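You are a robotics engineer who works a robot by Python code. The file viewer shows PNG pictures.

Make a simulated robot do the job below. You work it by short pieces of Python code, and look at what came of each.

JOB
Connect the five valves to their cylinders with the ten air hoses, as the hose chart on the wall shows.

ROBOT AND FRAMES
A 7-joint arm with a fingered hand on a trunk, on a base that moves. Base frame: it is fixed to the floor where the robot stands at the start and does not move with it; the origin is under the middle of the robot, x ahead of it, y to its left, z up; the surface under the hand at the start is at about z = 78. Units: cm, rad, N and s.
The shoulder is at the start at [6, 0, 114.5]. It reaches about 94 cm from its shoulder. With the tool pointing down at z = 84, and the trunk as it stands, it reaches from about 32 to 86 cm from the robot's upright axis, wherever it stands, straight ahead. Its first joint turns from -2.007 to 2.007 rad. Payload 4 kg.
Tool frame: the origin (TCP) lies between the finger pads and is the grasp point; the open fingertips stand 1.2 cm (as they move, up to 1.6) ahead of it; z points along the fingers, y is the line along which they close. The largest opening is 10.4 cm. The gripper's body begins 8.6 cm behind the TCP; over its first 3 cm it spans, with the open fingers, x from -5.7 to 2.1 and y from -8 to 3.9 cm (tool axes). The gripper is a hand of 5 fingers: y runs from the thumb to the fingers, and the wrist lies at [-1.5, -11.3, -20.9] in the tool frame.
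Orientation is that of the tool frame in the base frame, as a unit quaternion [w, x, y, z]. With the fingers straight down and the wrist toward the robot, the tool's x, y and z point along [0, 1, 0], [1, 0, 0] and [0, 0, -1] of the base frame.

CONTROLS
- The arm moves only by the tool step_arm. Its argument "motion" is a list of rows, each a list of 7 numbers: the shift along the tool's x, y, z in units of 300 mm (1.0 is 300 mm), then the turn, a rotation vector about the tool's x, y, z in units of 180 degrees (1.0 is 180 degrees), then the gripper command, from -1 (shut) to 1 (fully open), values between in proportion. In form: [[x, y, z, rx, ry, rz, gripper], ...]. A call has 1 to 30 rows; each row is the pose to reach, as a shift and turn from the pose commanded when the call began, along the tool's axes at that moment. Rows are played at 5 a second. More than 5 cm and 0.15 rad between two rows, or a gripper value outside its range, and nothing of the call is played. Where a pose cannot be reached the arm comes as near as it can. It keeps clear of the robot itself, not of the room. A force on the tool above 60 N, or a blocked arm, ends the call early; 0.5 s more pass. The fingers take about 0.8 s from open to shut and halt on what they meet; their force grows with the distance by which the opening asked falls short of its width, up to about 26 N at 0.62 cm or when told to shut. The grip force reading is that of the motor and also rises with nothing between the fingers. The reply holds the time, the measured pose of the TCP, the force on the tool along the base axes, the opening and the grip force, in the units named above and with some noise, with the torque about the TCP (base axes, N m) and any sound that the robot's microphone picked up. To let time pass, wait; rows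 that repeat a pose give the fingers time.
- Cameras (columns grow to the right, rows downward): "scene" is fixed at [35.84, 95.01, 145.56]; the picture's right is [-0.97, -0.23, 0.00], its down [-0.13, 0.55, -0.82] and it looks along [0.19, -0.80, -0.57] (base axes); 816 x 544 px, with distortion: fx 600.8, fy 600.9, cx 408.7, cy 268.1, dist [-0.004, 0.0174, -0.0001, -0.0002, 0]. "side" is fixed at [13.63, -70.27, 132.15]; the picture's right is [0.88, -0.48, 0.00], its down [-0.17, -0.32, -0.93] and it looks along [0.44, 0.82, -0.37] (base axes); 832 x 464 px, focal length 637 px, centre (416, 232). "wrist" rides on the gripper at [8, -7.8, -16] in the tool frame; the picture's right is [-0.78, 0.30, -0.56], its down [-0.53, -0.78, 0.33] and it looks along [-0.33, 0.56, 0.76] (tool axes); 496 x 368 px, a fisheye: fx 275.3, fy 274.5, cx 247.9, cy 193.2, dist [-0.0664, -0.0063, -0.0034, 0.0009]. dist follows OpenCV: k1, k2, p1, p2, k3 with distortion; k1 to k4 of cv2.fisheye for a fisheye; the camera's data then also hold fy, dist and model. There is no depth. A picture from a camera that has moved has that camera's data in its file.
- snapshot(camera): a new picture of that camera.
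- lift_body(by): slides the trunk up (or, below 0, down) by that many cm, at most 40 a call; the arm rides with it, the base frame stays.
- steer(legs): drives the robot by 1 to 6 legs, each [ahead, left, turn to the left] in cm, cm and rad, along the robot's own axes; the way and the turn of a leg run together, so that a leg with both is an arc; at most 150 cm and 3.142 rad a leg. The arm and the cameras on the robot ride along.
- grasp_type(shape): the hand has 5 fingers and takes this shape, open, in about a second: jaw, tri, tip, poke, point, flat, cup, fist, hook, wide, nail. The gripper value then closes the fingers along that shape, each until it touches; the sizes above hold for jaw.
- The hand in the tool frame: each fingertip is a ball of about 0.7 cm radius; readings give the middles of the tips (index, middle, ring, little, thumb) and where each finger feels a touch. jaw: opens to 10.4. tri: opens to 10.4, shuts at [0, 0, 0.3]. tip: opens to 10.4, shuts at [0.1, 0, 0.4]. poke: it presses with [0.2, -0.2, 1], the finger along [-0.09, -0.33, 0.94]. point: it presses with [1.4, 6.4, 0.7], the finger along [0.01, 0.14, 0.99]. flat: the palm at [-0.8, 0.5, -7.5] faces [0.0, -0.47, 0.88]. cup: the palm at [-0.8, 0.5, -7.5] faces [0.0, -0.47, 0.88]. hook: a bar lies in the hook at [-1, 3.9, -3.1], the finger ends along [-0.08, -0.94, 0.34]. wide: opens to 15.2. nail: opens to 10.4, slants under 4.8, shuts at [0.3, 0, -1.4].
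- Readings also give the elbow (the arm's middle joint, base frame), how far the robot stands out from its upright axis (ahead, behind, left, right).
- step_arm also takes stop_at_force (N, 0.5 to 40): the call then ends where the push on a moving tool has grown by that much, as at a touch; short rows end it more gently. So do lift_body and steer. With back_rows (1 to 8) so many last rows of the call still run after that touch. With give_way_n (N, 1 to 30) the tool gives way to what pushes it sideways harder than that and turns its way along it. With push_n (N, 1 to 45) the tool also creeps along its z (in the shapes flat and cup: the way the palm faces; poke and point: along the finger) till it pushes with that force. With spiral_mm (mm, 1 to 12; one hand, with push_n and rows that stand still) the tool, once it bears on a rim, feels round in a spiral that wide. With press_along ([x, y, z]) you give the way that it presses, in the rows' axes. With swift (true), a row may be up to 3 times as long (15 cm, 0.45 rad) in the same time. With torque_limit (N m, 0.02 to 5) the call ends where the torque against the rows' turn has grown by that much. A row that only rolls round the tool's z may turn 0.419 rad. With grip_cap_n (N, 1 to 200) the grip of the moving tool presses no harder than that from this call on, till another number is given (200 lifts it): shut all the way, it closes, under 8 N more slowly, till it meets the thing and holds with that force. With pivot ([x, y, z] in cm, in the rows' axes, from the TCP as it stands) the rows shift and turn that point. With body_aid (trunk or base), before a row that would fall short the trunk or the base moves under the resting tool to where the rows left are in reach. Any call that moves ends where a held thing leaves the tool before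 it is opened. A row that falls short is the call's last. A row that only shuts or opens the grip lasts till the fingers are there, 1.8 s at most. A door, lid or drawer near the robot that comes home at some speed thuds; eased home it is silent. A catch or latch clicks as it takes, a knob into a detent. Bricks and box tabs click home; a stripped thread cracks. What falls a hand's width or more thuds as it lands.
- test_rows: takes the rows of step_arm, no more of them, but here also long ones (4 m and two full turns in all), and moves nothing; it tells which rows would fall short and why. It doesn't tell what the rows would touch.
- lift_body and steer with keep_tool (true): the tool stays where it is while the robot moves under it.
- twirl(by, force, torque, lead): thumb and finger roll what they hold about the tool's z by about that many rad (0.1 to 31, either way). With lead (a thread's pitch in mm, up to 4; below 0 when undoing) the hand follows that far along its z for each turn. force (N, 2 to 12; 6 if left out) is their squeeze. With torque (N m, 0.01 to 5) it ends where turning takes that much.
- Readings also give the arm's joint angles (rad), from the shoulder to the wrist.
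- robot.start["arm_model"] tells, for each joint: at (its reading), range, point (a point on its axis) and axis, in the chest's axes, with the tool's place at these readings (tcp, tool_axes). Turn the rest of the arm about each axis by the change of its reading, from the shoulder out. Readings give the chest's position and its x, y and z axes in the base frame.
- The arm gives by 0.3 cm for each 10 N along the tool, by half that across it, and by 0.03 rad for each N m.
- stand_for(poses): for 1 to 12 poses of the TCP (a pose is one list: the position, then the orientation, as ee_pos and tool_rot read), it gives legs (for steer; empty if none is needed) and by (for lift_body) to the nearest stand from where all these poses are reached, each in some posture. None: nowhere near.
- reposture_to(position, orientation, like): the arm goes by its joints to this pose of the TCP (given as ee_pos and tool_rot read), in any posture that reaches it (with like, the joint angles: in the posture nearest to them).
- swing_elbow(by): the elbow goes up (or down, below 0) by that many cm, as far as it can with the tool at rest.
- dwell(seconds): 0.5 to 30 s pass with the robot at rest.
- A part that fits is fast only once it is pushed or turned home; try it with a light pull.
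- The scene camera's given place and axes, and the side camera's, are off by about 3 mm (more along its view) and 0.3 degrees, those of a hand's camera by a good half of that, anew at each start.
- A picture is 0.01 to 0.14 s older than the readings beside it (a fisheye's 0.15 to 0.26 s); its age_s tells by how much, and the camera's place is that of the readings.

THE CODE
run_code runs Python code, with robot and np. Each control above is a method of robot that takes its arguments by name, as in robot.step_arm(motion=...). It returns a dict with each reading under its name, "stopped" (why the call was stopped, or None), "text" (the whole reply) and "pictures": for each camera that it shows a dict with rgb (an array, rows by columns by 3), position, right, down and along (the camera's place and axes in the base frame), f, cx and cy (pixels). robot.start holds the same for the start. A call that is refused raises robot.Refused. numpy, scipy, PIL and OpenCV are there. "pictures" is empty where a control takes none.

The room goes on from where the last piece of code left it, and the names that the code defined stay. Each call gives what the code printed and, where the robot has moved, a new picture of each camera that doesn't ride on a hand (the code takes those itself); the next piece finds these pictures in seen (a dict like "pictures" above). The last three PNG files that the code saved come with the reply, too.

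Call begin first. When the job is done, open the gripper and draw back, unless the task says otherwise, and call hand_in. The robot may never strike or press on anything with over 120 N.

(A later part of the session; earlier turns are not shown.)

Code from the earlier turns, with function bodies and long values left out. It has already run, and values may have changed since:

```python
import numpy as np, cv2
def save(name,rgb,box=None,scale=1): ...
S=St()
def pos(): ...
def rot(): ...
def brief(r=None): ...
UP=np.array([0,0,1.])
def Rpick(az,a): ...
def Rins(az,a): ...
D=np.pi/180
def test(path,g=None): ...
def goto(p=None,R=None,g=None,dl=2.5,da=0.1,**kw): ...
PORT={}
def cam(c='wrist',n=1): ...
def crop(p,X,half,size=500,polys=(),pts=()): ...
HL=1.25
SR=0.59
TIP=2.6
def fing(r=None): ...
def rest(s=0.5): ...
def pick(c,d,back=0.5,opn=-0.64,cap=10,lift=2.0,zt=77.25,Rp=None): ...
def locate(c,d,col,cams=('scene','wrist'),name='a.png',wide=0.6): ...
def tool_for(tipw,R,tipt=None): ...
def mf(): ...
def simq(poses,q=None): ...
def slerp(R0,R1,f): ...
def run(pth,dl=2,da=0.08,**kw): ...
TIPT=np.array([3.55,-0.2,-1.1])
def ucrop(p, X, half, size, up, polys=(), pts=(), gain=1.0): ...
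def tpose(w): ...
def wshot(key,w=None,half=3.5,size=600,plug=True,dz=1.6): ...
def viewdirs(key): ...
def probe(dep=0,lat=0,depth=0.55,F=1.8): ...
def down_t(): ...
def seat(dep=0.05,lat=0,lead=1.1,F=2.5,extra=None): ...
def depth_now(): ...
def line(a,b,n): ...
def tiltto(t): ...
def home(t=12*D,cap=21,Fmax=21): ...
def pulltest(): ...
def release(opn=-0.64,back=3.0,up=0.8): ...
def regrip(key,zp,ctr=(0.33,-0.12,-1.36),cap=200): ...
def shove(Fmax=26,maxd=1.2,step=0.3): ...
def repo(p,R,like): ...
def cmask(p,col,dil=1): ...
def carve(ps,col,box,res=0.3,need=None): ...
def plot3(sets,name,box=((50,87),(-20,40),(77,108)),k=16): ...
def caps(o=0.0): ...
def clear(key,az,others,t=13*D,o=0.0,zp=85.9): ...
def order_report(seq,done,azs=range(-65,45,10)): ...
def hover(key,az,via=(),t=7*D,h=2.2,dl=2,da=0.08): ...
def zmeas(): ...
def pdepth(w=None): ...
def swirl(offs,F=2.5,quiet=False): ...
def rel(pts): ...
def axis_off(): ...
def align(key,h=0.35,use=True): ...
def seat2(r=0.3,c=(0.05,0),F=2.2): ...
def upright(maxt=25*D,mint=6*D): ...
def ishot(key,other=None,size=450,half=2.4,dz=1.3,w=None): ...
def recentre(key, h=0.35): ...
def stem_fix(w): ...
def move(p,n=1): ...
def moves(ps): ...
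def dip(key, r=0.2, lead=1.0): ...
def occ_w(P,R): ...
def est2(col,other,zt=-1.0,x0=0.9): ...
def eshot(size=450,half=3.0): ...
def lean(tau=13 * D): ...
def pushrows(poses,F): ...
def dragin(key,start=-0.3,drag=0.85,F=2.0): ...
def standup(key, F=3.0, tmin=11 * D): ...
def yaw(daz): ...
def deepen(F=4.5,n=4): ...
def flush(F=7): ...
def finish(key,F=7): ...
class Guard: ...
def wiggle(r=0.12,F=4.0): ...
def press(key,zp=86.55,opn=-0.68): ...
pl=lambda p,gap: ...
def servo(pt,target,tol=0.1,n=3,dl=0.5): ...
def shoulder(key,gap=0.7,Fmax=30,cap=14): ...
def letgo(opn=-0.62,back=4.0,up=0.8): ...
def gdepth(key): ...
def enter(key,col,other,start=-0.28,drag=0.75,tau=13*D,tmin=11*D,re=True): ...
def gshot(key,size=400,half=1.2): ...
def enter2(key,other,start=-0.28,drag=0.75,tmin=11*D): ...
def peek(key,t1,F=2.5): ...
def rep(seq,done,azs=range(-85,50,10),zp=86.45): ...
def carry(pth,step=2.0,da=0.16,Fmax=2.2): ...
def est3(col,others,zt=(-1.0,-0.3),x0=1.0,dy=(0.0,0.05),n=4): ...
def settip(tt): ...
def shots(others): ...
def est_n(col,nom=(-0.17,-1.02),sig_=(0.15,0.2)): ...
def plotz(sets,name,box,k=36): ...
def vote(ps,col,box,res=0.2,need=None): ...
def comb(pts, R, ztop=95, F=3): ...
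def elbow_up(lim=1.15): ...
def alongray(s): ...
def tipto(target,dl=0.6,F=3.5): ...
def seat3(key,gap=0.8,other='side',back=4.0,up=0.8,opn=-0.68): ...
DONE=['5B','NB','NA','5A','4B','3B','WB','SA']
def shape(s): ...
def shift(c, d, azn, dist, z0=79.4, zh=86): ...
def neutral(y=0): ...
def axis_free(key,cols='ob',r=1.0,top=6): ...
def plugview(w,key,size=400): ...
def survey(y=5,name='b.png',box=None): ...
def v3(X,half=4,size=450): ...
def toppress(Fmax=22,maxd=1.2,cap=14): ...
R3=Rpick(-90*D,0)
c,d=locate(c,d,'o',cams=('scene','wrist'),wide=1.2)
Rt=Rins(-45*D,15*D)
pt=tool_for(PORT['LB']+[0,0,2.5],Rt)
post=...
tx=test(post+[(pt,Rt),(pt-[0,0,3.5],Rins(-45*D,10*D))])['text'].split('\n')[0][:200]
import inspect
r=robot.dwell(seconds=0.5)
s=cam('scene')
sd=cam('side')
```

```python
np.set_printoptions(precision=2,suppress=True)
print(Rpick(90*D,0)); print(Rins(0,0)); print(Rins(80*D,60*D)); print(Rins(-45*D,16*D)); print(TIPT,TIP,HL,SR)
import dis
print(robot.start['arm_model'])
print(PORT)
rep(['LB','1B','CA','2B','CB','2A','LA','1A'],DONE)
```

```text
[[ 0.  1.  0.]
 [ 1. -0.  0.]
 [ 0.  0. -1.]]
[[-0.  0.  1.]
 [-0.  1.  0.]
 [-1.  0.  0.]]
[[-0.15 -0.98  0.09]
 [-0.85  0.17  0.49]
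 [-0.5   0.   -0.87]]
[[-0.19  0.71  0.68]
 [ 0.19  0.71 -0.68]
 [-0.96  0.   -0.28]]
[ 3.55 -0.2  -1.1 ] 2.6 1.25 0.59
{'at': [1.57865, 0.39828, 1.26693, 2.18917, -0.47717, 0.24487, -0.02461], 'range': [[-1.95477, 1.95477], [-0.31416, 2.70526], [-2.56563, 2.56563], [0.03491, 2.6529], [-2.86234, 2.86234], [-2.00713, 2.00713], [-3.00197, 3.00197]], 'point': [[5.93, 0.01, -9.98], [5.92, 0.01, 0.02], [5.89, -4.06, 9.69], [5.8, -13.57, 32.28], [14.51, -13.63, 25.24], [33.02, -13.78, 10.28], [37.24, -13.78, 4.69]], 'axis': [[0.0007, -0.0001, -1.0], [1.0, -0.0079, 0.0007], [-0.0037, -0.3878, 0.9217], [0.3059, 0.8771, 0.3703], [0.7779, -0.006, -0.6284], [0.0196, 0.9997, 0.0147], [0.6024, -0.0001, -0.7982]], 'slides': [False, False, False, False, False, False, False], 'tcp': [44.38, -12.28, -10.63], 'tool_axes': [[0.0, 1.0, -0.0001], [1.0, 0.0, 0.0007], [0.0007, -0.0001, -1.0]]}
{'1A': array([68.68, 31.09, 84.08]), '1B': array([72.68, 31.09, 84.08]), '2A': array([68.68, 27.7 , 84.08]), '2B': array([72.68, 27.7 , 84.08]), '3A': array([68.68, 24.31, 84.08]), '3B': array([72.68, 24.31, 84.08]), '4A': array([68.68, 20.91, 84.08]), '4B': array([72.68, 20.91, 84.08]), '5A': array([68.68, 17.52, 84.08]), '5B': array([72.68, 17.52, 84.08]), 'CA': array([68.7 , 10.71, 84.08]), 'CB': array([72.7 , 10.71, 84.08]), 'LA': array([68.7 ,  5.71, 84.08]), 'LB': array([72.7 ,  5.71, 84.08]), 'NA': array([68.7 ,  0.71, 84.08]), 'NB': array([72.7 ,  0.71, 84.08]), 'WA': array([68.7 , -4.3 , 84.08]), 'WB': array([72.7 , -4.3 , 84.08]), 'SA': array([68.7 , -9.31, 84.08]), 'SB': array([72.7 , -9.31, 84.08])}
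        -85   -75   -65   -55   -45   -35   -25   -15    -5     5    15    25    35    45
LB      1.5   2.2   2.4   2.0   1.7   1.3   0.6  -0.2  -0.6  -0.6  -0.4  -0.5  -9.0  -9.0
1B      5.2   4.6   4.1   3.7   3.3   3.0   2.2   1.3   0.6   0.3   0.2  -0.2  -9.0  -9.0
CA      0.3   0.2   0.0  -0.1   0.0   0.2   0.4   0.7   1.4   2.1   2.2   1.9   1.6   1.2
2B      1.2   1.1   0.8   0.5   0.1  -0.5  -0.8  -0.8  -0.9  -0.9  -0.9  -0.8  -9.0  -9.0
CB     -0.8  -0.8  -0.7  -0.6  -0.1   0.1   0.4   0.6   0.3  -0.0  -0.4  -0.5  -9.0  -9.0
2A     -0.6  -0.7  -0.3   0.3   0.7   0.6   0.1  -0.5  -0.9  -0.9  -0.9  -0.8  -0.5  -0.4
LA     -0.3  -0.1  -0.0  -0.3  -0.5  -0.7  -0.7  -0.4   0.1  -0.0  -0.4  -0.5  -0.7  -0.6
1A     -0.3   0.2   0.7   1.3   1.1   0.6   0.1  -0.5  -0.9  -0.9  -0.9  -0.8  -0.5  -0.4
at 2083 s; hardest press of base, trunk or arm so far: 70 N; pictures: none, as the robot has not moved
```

```python
import linecache
fn=inspect.getsourcefile(toppress) or toppress.__code__.co_filename
print(fn, neutral.__code__.co_filename, hover.__code__.co_filename)
pre=''.join(ch for ch in toppress.__code__.co_filename if not ch.isdigit())
mine=[k for k in linecache.cache if ''.join(ch for ch in k if not ch.isdigit())==pre]
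print(len(mine),mine[-5:])
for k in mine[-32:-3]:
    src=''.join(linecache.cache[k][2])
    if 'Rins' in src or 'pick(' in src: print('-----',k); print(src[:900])
```

```text
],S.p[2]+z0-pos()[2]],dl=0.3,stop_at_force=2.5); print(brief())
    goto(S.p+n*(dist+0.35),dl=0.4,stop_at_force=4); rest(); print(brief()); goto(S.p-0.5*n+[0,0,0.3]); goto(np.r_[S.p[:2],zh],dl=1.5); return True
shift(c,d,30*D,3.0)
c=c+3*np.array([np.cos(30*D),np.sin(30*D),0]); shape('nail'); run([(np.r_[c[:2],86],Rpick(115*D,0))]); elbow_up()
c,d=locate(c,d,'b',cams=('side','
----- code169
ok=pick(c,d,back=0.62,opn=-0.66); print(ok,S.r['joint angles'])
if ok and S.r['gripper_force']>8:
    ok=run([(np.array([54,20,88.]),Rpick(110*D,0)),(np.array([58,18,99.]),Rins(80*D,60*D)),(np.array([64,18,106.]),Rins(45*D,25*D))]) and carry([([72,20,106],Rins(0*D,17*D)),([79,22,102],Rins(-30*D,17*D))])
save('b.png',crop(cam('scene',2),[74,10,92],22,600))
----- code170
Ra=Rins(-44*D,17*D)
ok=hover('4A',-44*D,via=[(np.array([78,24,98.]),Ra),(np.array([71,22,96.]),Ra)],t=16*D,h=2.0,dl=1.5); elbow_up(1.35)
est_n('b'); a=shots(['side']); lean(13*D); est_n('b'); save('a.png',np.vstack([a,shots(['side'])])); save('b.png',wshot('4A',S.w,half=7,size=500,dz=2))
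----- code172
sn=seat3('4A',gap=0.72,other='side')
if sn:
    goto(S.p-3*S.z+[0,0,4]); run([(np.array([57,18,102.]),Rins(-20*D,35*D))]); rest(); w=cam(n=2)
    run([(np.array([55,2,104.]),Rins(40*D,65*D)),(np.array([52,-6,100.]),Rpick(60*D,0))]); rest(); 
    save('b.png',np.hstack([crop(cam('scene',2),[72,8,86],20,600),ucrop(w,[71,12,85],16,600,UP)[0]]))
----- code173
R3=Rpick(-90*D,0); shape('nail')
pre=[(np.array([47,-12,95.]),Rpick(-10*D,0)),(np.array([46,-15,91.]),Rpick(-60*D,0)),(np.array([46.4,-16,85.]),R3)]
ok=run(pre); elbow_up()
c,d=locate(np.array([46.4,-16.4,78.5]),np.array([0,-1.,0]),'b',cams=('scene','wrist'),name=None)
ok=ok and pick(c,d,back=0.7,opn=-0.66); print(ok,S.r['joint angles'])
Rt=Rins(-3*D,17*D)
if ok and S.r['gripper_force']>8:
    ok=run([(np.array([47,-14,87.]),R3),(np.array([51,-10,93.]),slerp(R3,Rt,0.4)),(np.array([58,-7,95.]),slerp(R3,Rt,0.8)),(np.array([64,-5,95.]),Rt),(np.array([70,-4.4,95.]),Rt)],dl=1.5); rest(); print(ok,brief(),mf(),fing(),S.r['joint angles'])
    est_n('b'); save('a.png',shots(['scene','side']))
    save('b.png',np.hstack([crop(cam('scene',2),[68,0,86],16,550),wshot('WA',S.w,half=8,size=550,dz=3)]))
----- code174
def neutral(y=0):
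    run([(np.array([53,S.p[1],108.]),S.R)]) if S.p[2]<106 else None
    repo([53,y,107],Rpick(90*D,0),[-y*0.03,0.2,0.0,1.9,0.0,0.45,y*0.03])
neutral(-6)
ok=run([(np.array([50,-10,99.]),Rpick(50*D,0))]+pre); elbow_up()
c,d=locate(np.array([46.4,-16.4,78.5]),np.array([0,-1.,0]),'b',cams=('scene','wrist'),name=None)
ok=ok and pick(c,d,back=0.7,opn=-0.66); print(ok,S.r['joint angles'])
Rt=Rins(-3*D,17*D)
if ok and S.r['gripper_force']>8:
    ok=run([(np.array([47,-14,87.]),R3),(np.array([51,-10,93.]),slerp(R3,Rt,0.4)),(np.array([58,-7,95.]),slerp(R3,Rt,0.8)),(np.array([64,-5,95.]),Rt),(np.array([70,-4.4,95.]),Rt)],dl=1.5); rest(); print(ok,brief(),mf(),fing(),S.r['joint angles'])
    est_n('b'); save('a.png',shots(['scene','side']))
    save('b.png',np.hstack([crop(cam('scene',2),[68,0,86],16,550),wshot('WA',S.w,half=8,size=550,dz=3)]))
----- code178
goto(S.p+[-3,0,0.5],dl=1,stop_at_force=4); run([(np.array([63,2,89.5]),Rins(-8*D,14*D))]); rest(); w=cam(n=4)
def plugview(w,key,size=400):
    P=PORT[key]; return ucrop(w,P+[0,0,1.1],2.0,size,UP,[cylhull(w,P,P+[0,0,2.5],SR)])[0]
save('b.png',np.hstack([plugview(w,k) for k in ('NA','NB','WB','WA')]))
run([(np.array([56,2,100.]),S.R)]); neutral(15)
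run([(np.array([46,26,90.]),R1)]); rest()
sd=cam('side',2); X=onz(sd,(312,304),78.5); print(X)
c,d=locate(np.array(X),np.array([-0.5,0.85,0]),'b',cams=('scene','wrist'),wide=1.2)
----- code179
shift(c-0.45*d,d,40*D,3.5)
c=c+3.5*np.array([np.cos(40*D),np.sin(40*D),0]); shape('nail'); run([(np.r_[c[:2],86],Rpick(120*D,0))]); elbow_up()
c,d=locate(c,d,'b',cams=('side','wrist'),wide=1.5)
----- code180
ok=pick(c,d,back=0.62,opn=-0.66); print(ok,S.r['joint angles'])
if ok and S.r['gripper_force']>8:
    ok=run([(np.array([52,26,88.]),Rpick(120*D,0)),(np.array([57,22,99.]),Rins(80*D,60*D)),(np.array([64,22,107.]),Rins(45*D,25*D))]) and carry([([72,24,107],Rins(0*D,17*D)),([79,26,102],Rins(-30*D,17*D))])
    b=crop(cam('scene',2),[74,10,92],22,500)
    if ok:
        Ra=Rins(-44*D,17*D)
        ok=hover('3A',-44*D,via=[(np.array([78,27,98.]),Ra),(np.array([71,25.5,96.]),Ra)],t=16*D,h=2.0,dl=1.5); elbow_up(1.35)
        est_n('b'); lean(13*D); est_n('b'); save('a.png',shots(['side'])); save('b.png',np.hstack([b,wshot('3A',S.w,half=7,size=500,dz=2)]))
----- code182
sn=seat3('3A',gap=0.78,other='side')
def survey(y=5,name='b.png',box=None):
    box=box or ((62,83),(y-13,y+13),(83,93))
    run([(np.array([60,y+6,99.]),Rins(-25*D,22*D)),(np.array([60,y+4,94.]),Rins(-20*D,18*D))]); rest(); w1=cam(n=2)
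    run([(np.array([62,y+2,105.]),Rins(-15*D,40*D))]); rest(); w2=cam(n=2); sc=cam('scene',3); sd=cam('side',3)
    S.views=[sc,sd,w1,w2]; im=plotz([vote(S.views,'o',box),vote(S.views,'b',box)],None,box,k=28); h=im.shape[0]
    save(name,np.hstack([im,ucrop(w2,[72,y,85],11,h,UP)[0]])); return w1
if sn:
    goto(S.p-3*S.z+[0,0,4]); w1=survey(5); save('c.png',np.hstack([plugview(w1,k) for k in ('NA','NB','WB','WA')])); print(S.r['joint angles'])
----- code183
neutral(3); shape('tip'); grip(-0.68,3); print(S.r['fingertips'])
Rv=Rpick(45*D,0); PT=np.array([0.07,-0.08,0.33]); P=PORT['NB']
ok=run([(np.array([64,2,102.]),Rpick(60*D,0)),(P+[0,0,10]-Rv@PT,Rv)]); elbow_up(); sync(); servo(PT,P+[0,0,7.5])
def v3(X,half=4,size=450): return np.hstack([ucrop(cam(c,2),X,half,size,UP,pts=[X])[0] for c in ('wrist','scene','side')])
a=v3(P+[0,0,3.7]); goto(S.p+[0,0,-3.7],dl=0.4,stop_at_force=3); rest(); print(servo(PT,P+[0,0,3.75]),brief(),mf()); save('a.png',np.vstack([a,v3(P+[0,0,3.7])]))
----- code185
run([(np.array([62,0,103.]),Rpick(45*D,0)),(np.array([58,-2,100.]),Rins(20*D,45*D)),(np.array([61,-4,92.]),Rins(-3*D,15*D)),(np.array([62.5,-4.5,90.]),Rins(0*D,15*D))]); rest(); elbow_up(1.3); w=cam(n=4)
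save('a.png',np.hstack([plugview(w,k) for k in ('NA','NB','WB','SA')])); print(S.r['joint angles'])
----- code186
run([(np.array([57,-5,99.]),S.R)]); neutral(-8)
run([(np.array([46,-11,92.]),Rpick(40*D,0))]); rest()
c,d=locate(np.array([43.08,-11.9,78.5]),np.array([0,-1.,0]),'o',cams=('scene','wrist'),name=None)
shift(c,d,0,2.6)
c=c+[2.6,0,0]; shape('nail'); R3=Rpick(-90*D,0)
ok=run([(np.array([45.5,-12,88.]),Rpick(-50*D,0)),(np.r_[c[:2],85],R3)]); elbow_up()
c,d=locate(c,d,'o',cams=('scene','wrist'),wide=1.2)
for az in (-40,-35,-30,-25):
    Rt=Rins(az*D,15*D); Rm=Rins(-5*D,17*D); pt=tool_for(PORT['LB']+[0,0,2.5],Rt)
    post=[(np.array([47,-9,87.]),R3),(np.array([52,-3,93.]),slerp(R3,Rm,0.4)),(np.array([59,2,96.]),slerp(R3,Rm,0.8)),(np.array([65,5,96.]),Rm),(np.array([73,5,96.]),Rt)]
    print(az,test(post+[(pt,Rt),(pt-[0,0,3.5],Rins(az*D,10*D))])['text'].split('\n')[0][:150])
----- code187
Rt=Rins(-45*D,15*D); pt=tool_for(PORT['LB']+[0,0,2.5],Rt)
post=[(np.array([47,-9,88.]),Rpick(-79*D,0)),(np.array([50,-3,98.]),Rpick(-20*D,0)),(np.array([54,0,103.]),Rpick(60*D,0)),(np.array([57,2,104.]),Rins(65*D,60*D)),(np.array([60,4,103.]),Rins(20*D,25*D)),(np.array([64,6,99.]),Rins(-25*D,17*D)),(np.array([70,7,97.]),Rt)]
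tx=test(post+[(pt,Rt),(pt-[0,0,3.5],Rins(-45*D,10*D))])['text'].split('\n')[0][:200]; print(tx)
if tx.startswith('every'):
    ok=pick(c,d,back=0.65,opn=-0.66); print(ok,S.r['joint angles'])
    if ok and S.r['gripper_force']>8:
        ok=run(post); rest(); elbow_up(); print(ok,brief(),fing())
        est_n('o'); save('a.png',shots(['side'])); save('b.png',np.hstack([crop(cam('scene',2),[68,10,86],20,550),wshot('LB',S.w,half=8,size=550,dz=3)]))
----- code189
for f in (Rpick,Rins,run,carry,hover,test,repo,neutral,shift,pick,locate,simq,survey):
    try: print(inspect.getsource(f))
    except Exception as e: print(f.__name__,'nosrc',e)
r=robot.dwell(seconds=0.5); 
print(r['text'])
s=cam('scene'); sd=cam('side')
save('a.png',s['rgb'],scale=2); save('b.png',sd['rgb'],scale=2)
at 2083 s; hardest press of base, trunk or arm so far: 70 N; pictures: none, as the robot has not moved
```

```python
Rt=Rins(-45*D,15*D); pt=tool_for(PORT['LB']+[0,0,2.5],Rt)
V=lambda *a:np.array(a,float)
head=[(V(47,-9,88),Rpick(-79*D,0)),(V(50,-3,98),Rpick(-20*D,0)),(V(53,0,102),Rpick(60*D,0)),(V(55,3,102),Rpick(120*D,0))]
end=[(V(70,7,97),Rt),(pt,Rt),(pt-[0,0,3.5],Rins(-45*D,10*D))]
cands={'direct':[(V(59,5,102),Rins(-55*D,55*D)),(V(64,6,100),Rins(-45*D,20*D))],
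 'via0':[(V(59,5,102),Rins(-10*D,60*D)),(V(63,6,103),Rins(0*D,25*D))],
 'via30':[(V(57,5,102),Rins(20*D,70*D)),(V(62,6,104),Rins(30*D,30*D)),(V(66,6,102),Rins(-10*D,17*D))],
 'via80':[(V(57,5,102),Rins(10*D,75*D)),(V(58,5,102),Rins(80*D,60*D)),(V(62,6,105),Rins(45*D,25*D)),(V(66,6,102),Rins(-10*D,17*D))]}
for k,m in cands.items():
    t=test(head+m+end); print(k,t['text'][:260].replace('\n',' | '))
```

```text
direct would fall short: row 4, 5, 6, 7, 8, 9 (row 4: joint 6, 7 at its end (1 is at the shoulder); short by 1.8 cm and 2.496 rad; another posture of the arm reaches the last pose; with body_aid the robot looks for a place from which the rows are in reach) | fingertips
via0 would fall short: row 4, 5, 6, 7, 8, 9 (row 4: joint 6, 7 at its end (1 is at the shoulder); short by 1.8 cm and 2.496 rad; another posture of the arm reaches the last pose; with body_aid the robot looks for a place from which the rows are in reach) | fingertips
via30 would fall short: row 4, 5, 6, 8, 9, 10 (row 4: joint 6, 7 at its end (1 is at the shoulder); short by 1.8 cm and 2.496 rad; another posture of the arm reaches the last pose; with body_aid the robot looks for a place from which the rows are in reach) | fingertip
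via80 would fall short: row 4, 5, 6, 9, 10, 11 (row 4: joint 6, 7 at its end (1 is at the shoulder); short by 1.8 cm and 2.496 rad; another posture of the arm reaches the last pose; with body_aid the robot looks for a place from which the rows are in reach) | fingerti
at 2083 s; hardest press of base, trunk or arm so far: 70 N; pictures: scene, side
```

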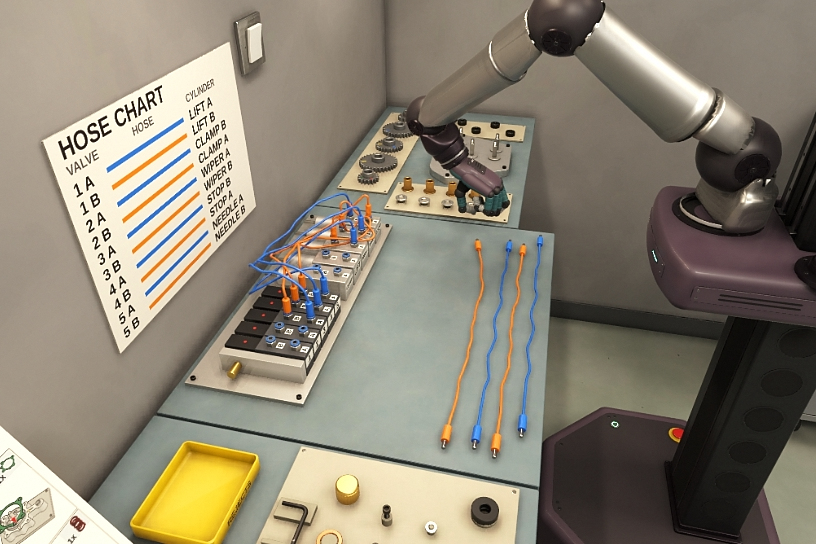

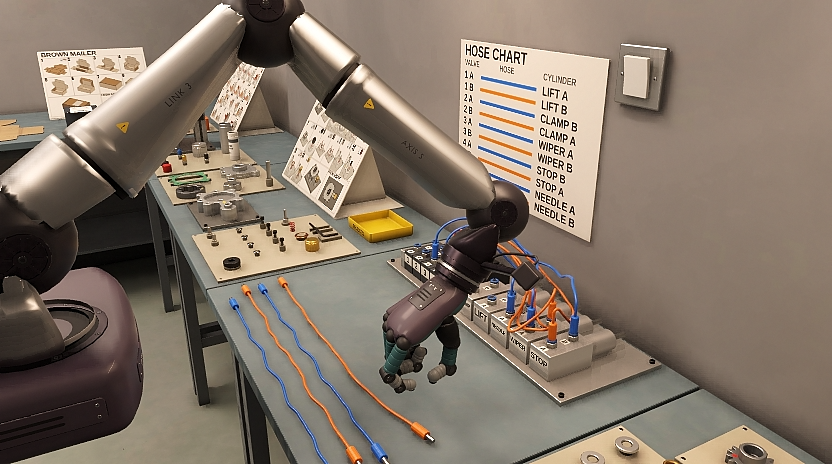

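```python
c,d=locate(c,d,'o',cams=('scene','wrist'),wide=0.8,name=None)
ok=pick(c,d,back=0.65,opn=-0.66); print(ok,S.r['joint angles'],S.r['gripper_force'])
if ok and S.r['gripper_force']>8:
    ok=run([(V(47,-9,88),Rpick(-79*D,0)),(V(50,-3,96),Rpick(-20*D,0)),(V(53,0,100),Rpick(50*D,0))],dl=1.5); rest(); print(ok,brief(),fing(),mf(),S.r['joint angles'])
    h2=[(V(55,3,102),Rpick(120*D,0))]
    for k,m in cands.items():
        t=test(h2+m+end); print(k,t['text'][:200].replace('\n',' | '))
```

```text
plug [ 45.66 -11.83  78.52] [ 0.21 -0.98 -0.  ] az -78 q 0.12
!! follow ended: ep 0.53 er 0.010 t2087.9 p[45.42, -10.92, 77.43] F[0.3, -0.7, 1.7] M[-0.01, 0.04, 0.0] w1.68 gf0.1 STOP stopped in row 8: the force on the tool changed by as much as was asked; the commanded pose now lies on the row's line, as far along as the tool got
down t2087.9 p[45.42, -10.92, 77.43] F[0.3, -0.7, 1.7] M[-0.01, 0.04, 0.0] w1.68 gf0.1 STOP stopped in row 8: the force on the tool changed by as much as was asked; the commanded pose now lies on the row's line, as far along as the tool got tips [0.33, 1.52, -1.4] [0.2, -1.67, -1.54] touch [[0.62, 1.19, -0.76], None, None, None, None]
shut t2089.4 p[45.42, -10.87, 77.4] F[0.0, -0.1, 1.2] M[-0.02, 0.01, 0.01] w0.81 gf4.9  tips [0.36, 0.95, -1.43] [0.35, -1.25, -1.57] touch [[0.47, 0.57, -1.29], None, None, None, [0.34, -0.71, -1.47]]
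up t2091.6 p[45.52, -10.95, 79.36] F[0.0, -0.1, 1.2] M[0.01, -0.03, -0.04] w0.56 gf9.6  tips [0.52, 0.89, -1.27] [0.28, -1.16, -1.47] touch [[0.48, 0.41, -1.35], None, None, None, [0.34, -0.79, -1.27]]
True [-0.229, 1.056, -0.548, 1.511, 0.229, 1.278, 2.574] 9.6
True t2101.2 p[53.09, -0.03, 99.81] F[0.4, 0.3, 0.0] M[-0.02, -0.02, -0.02] w0.53 gf10.0  tips [0.52, 0.89, -1.27] [0.43, -1.2, -1.54] touch [[0.4, 0.41, -1.26], None, None, None, [0.39, -0.75, -1.3]] [-0.06, 0.48, 0.13] [-0.531, 0.307, -0.435, 1.927, -0.651, 0.579, 1.335]
direct every row is in reach | fingertips at the last pose, as now bent (base frame): [[74.0, 5.9, 85.9], [70.2, 8.2, 88.0], [69.9, 8.2, 89.7], [69.6, 8.4, 91.0], [72.4, 4.5, 86.0]]
via0 every row is in reach | fingertips at the last pose, as now bent (base frame): [[74.0, 5.9, 85.9], [70.2, 8.2, 88.0], [69.9, 8.2, 89.7], [69.6, 8.4, 91.0], [72.4, 4.5, 86.0]]
via30 every row is in reach | fingertips at the last pose, as now bent (base frame): [[74.0, 5.9, 85.9], [70.2, 8.2, 88.0], [69.9, 8.2, 89.7], [69.6, 8.4, 91.0], [72.4, 4.5, 86.0]]
via80 would fall short: row 3, 4, 5, 6, 7, 8 (row 3: joint 6 at its end (1 is at the shoulder); short by 0.2 cm and 0.908 rad; another posture of the arm reaches the last pose; with body_aid the robot looks
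at 2102 s; hardest press of base, trunk or arm so far: 70 N; pictures: scene, side
```

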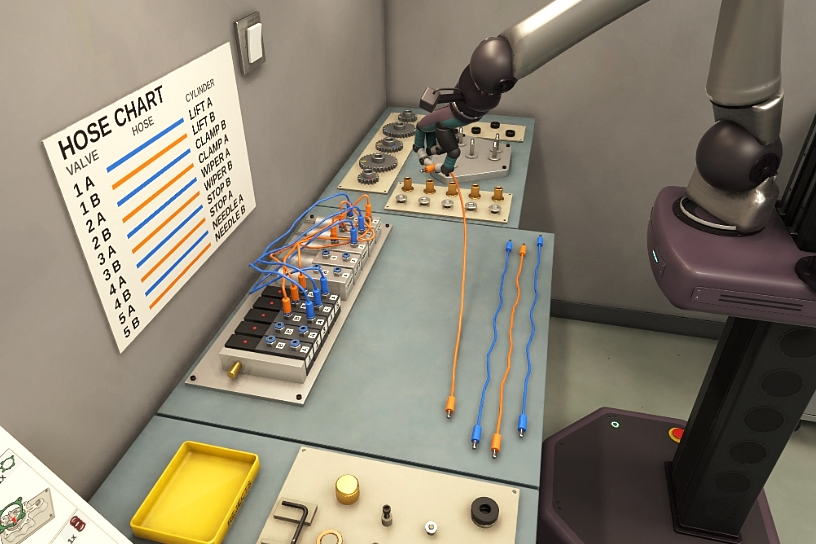

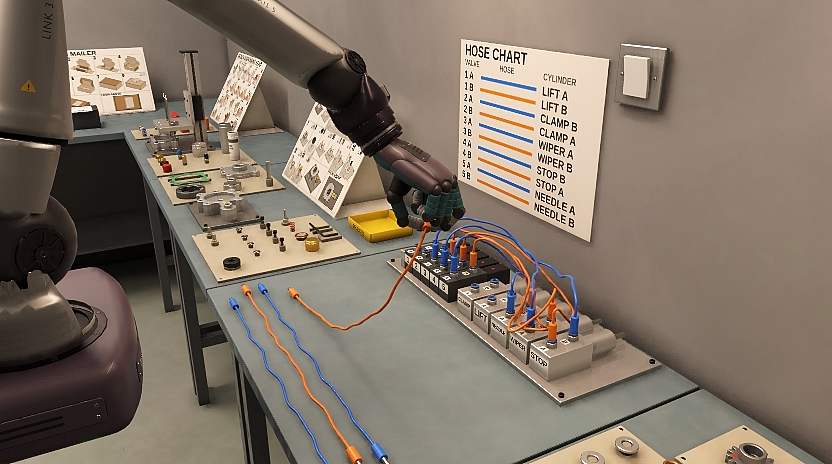

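```python
ok=run([(V(55,3,100),Rpick(115*D,0)),(V(59,5,100),Rins(-58*D,55*D)),(V(64,6,98),Rins(-45*D,20*D)),(V(70,7,96),Rt)],dl=1.5); rest(); elbow_up(); print(ok,brief(),fing(),mf())
est_n('o'); save('a.png',shots(['side','scene'])); save('b.png',np.hstack([crop(cam('scene',2),[64,12,86],22,550),wshot('LB',S.w,half=8,size=550,dz=3)]))
```

```text
elbow [28.95, 11.82, 132.0] [-0.469, 0.82, -0.225, 1.77, 0.564, -0.791, -1.559]
True t2115.8 p[70.24, 6.73, 95.78] F[0.1, -0.4, 0.0] M[0.0, 0.0, 0.01] w0.54 gf9.5  tips [0.56, 0.86, -1.3] [0.17, -1.21, -1.52] touch [[0.2, 0.45, -0.93], None, None, None, [0.25, -0.64, -1.33]] [-0.22, 0.74, -0.09]
tip_t [ 3.36 -0.4  -1.02] d_t [ 1.   -0.07 -0.04] q 0.14
stem fix 0.03 (score 144) tip_t [ 3.36 -0.43 -1.  ]
est_n tip [ 3.31 -0.36 -0.85] miss 0.25
at 2116 s; hardest press of base, trunk or arm so far: 70 N; pictures: scene, side, a.png, b.png
```

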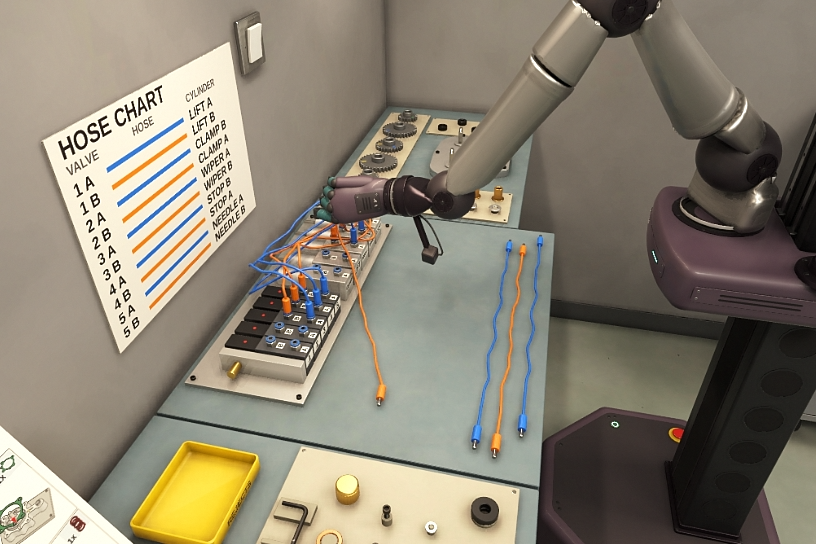

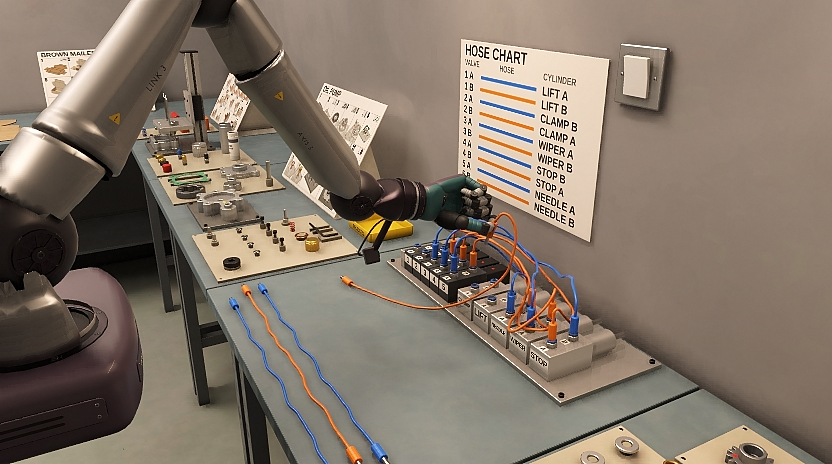

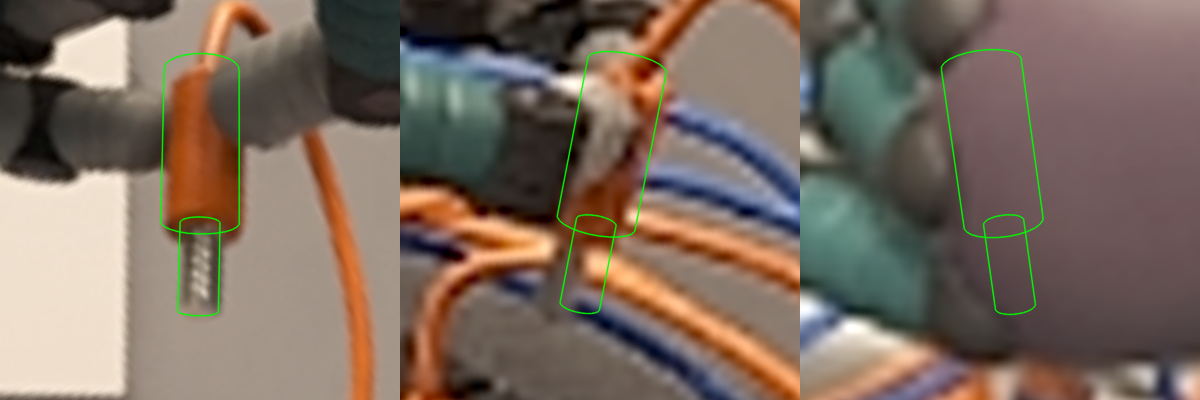

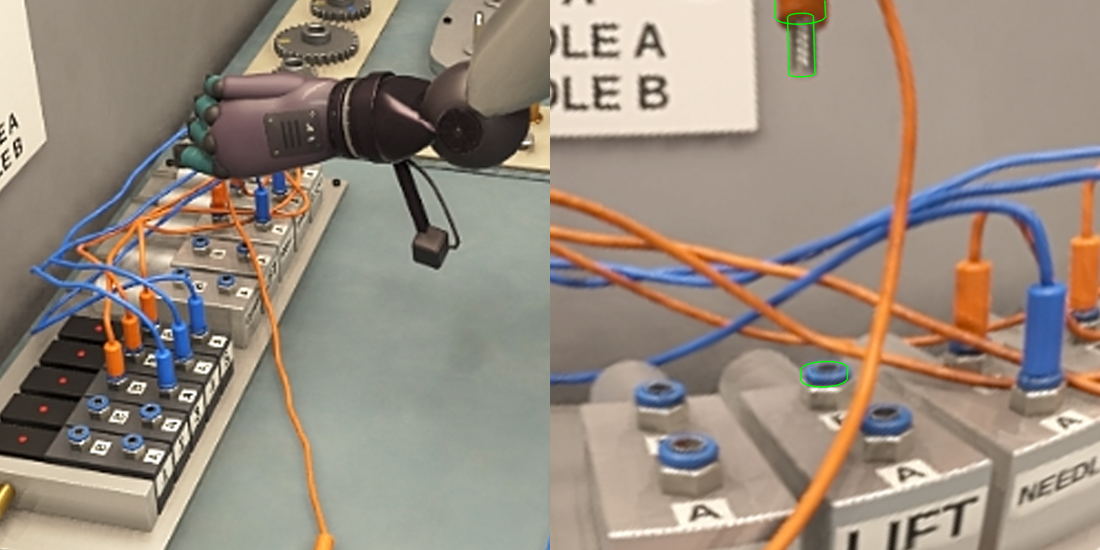

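```python
goto(S.p+[1,-3,3.5],dl=1.5); rest(); 
est_n('o'); a=shots(['side']); lean(13*D); est_n('o'); save('a.png',np.vstack([a,shots(['side'])]))
```

```text
tip_t [ 3.43 -0.25 -1.02] d_t [ 1.   -0.04 -0.06] q 0.15
stem fix 0.03 (score 144) tip_t [ 3.43 -0.28 -1.  ]
est_n tip [ 3.42 -0.25 -0.95] miss 0.11
t 16.3 lean [-0.16  0.16 -0.97] camera low at home 80.1
tip_t [ 3.49 -0.15 -1.02] d_t [ 1.    0.02 -0.01] q 0.14
stem fix 0.08 (score 80) tip_t [ 3.49 -0.24 -0.97]
est_n tip [ 3.49 -0.24 -0.96] miss 0.09
at 2121 s; hardest press of base, trunk or arm so far: 70 N; pictures: scene, side, a.png
```

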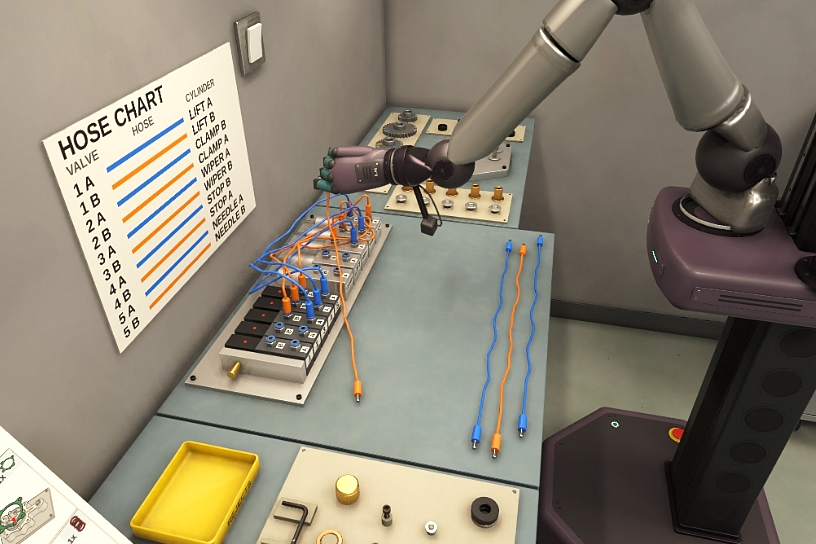

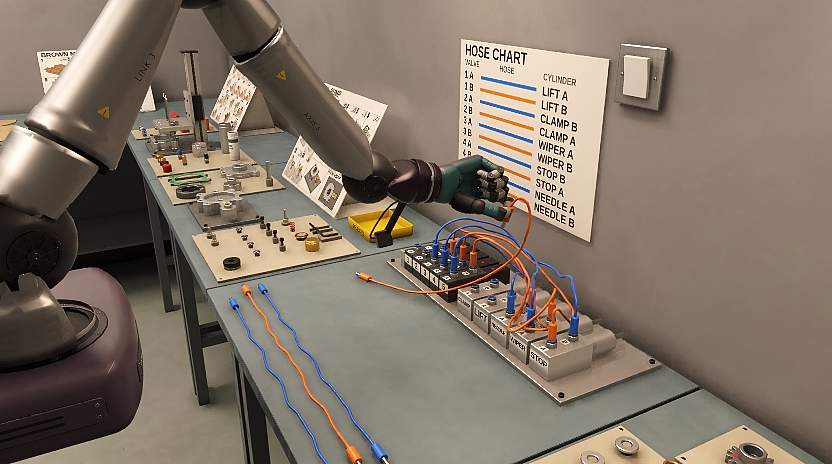

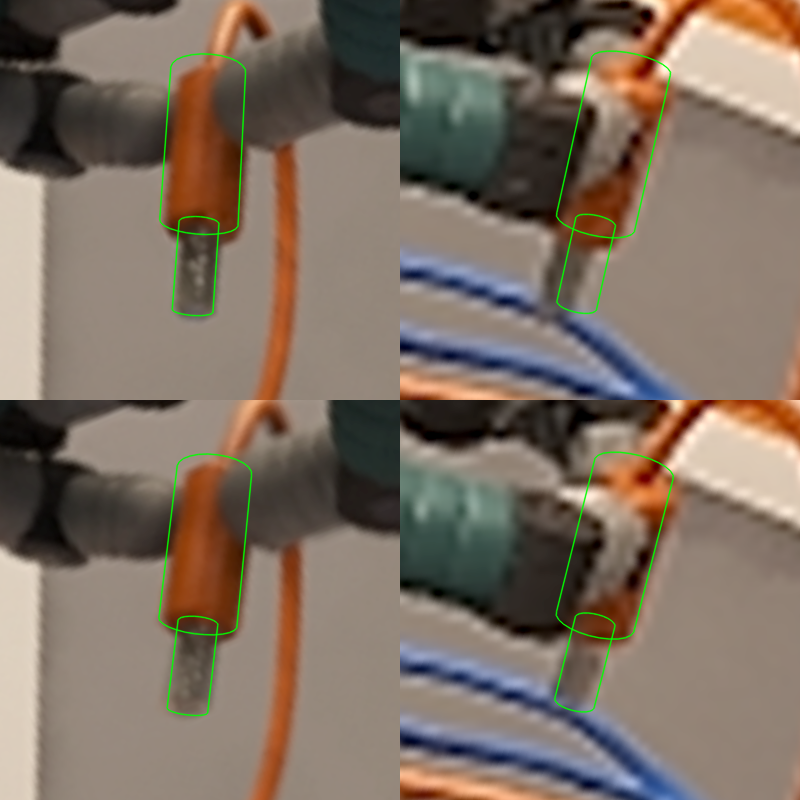

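```python
P=PORT['LB']
tipto(P+[-1.0,1.0,7.0],dl=1.0); tipto(P+[-0.3,0.3,2.2],dl=0.7)
est_n('o'); save('a.png',shots(['side'])); save('b.png',np.hstack([crop(cam('side',2),[70,6,86],12,550),wshot('LB',S.w,half=6,size=550,dz=2)])); print(S.r['joint angles'],fing())
```

```text
tip at [71.75  6.76 91.11] [0.12, -0.33, -0.08] 0.54
tip at [72.33  5.94 86.21] [-0.13, 0.19, -0.33] 0.54
tip_t [ 3.57 -0.01 -1.01] d_t [0.99 0.1  0.03] q 0.12
stem fix 0.03 (score 144) tip_t [ 3.57 -0.04 -1.  ]
est_n tip [ 3.6  -0.09 -1.09] miss 0.11
[-0.372, 1.019, -0.197, 1.62, 0.464, -0.834, -1.442] tips [0.42, 0.92, -1.42] [0.3, -1.21, -1.45] touch [[0.1, 0.41, -1.12], None, None, None, [0.26, -0.68, -1.32]]
at 2130 s; hardest press of base, trunk or arm so far: 70 N; pictures: scene, side, a.png, b.png
```

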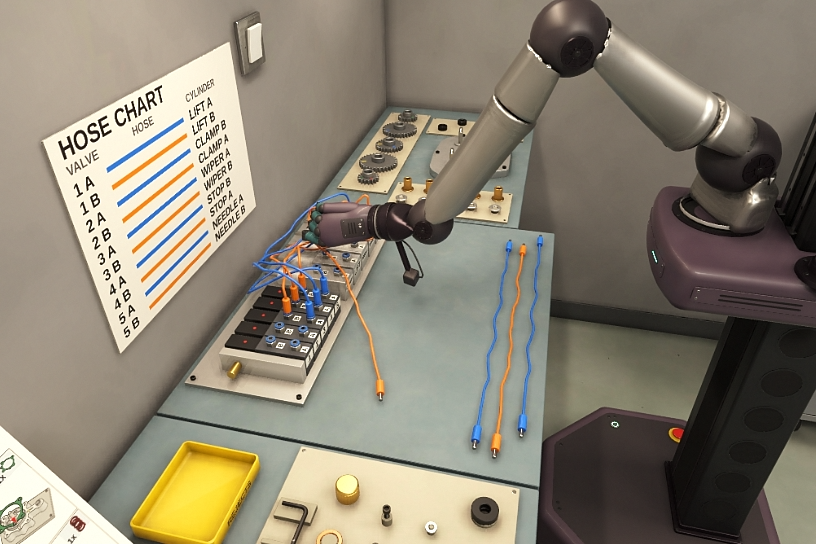

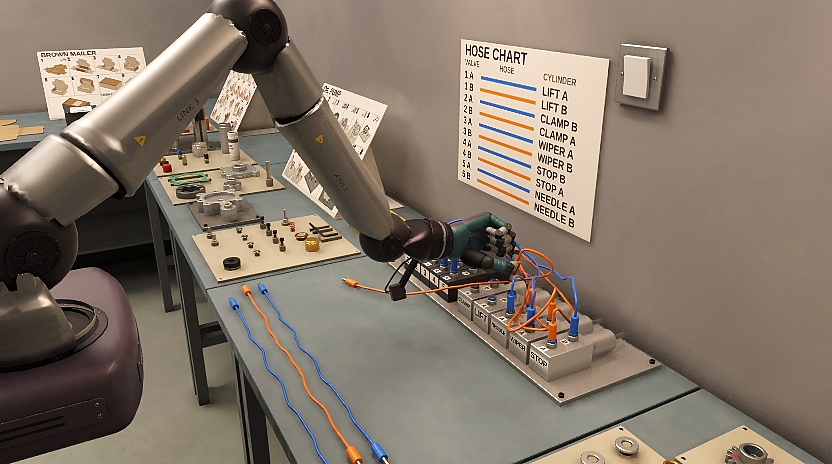

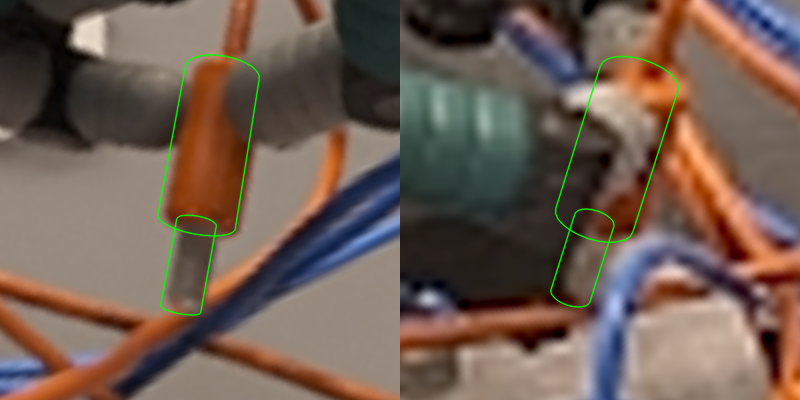

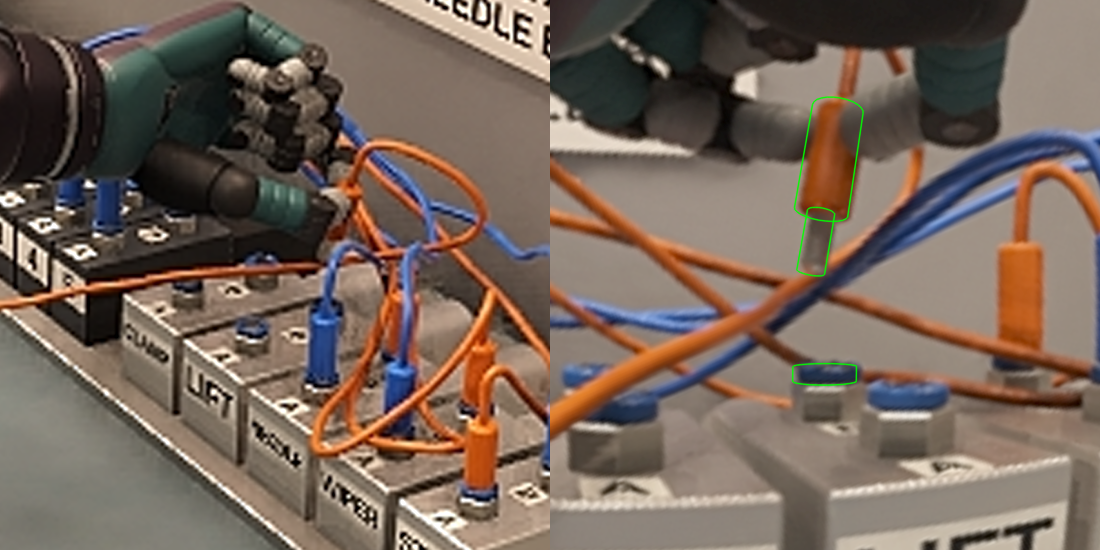

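```python
w=cam(n=2); sd=cam('side',3)
box=((66,78),(0,12),(83,90))
g=vote([w,sd],'o',box,res=0.15)
im=plotz([g,np.array([PORT['LB']+[0,0,1],PORT['LA']+[0,0,1],PORT['CB']+[0,0,1],PORT['CA']+[0,0,1],PORT['NA']+[0,0,1],PORT['NB']+[0,0,1]])],None,box,k=45)
save('a.png',im)
# manual curves
a,ia=ucrop(w,P+[0,0,1.5],4,600,UP,pts=[P]); b,ib=ucrop(sd,P+[0,0,1.5],4,600,UP,pts=[P,pos()+rot()@S.tt]); save('b.png',np.hstack([a,b]))
```

```text
at 2131 s; hardest press of base, trunk or arm so far: 70 N; pictures: a.png, b.png
```

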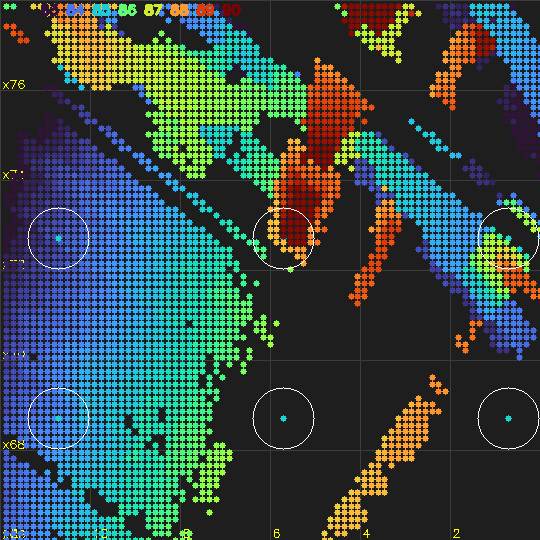

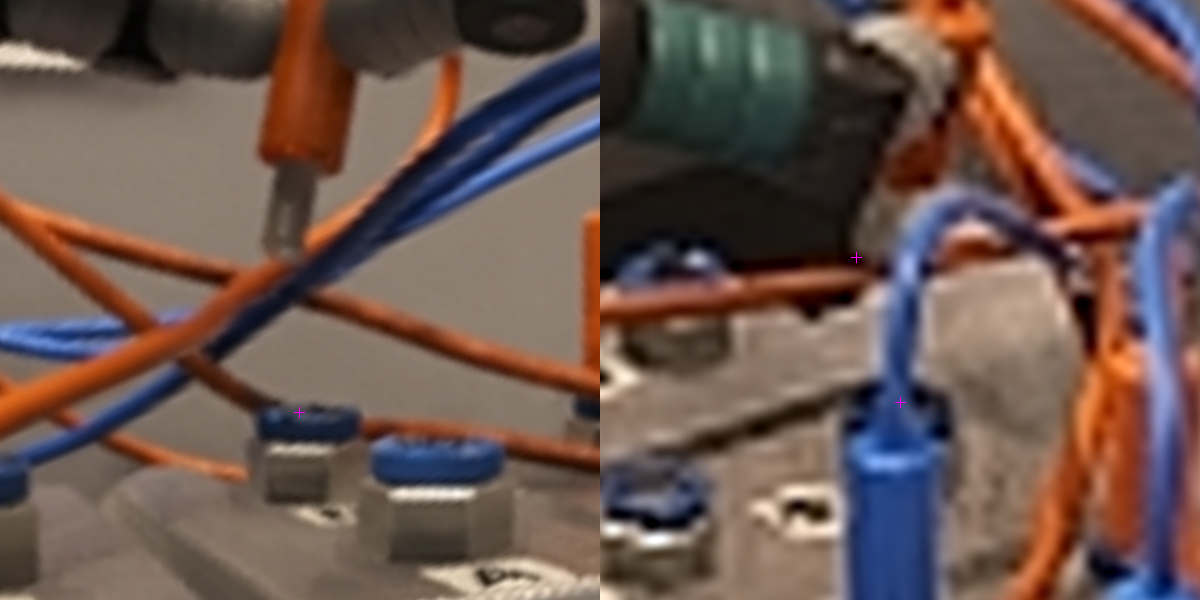

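```python
tipto(P+[0.5,1.5,7.5],dl=1.0); yaw(55*D); tipto(P+[1.0,2.5,3.5],dl=0.7); yaw(-42*D); tipto(P+[0,0.3,2.2],dl=0.5)
print(np.degrees(np.arctan2(S.R[1,2],S.R[0,2])),S.r['joint angles'],fing())
est_n('o'); save('a.png',shots(['side'])); save('b.png',np.hstack([crop(cam('side',2),[70,6,86],10,500),crop(cam('scene',2),[70,8,86],10,500),wshot('LB',S.w,half=6,size=500,dz=2)]))
```

```text
tip at [73.28  7.23 91.46] [-0.04, -0.24, -0.34] 0.58
tip at [73.64  8.27 87.48] [-0.22, -0.15, -0.25] 0.55
tip at [72.66  6.12 86.33] [0.12, 0.1, -0.22] 0.54
-32.170436433912016 [-0.164, 0.991, -0.049, 1.655, 0.037, -0.866, -1.349] tips [0.42, 0.92, -1.42] [0.25, -1.19, -1.44] touch [[0.21, 0.38, -1.02], None, None, None, [0.37, -0.7, -1.33]]
tip_t [ 3.63 -0.09 -1.02] d_t [0.99 0.12 0.07] q 0.23
stem fix 0.01 (score 92) tip_t [ 3.63 -0.1  -1.01]
est_n tip [ 3.64 -0.12 -1.06] miss 0.06
at 2148 s; hardest press of base, trunk or arm so far: 70 N; pictures: scene, side, a.png, b.png
```

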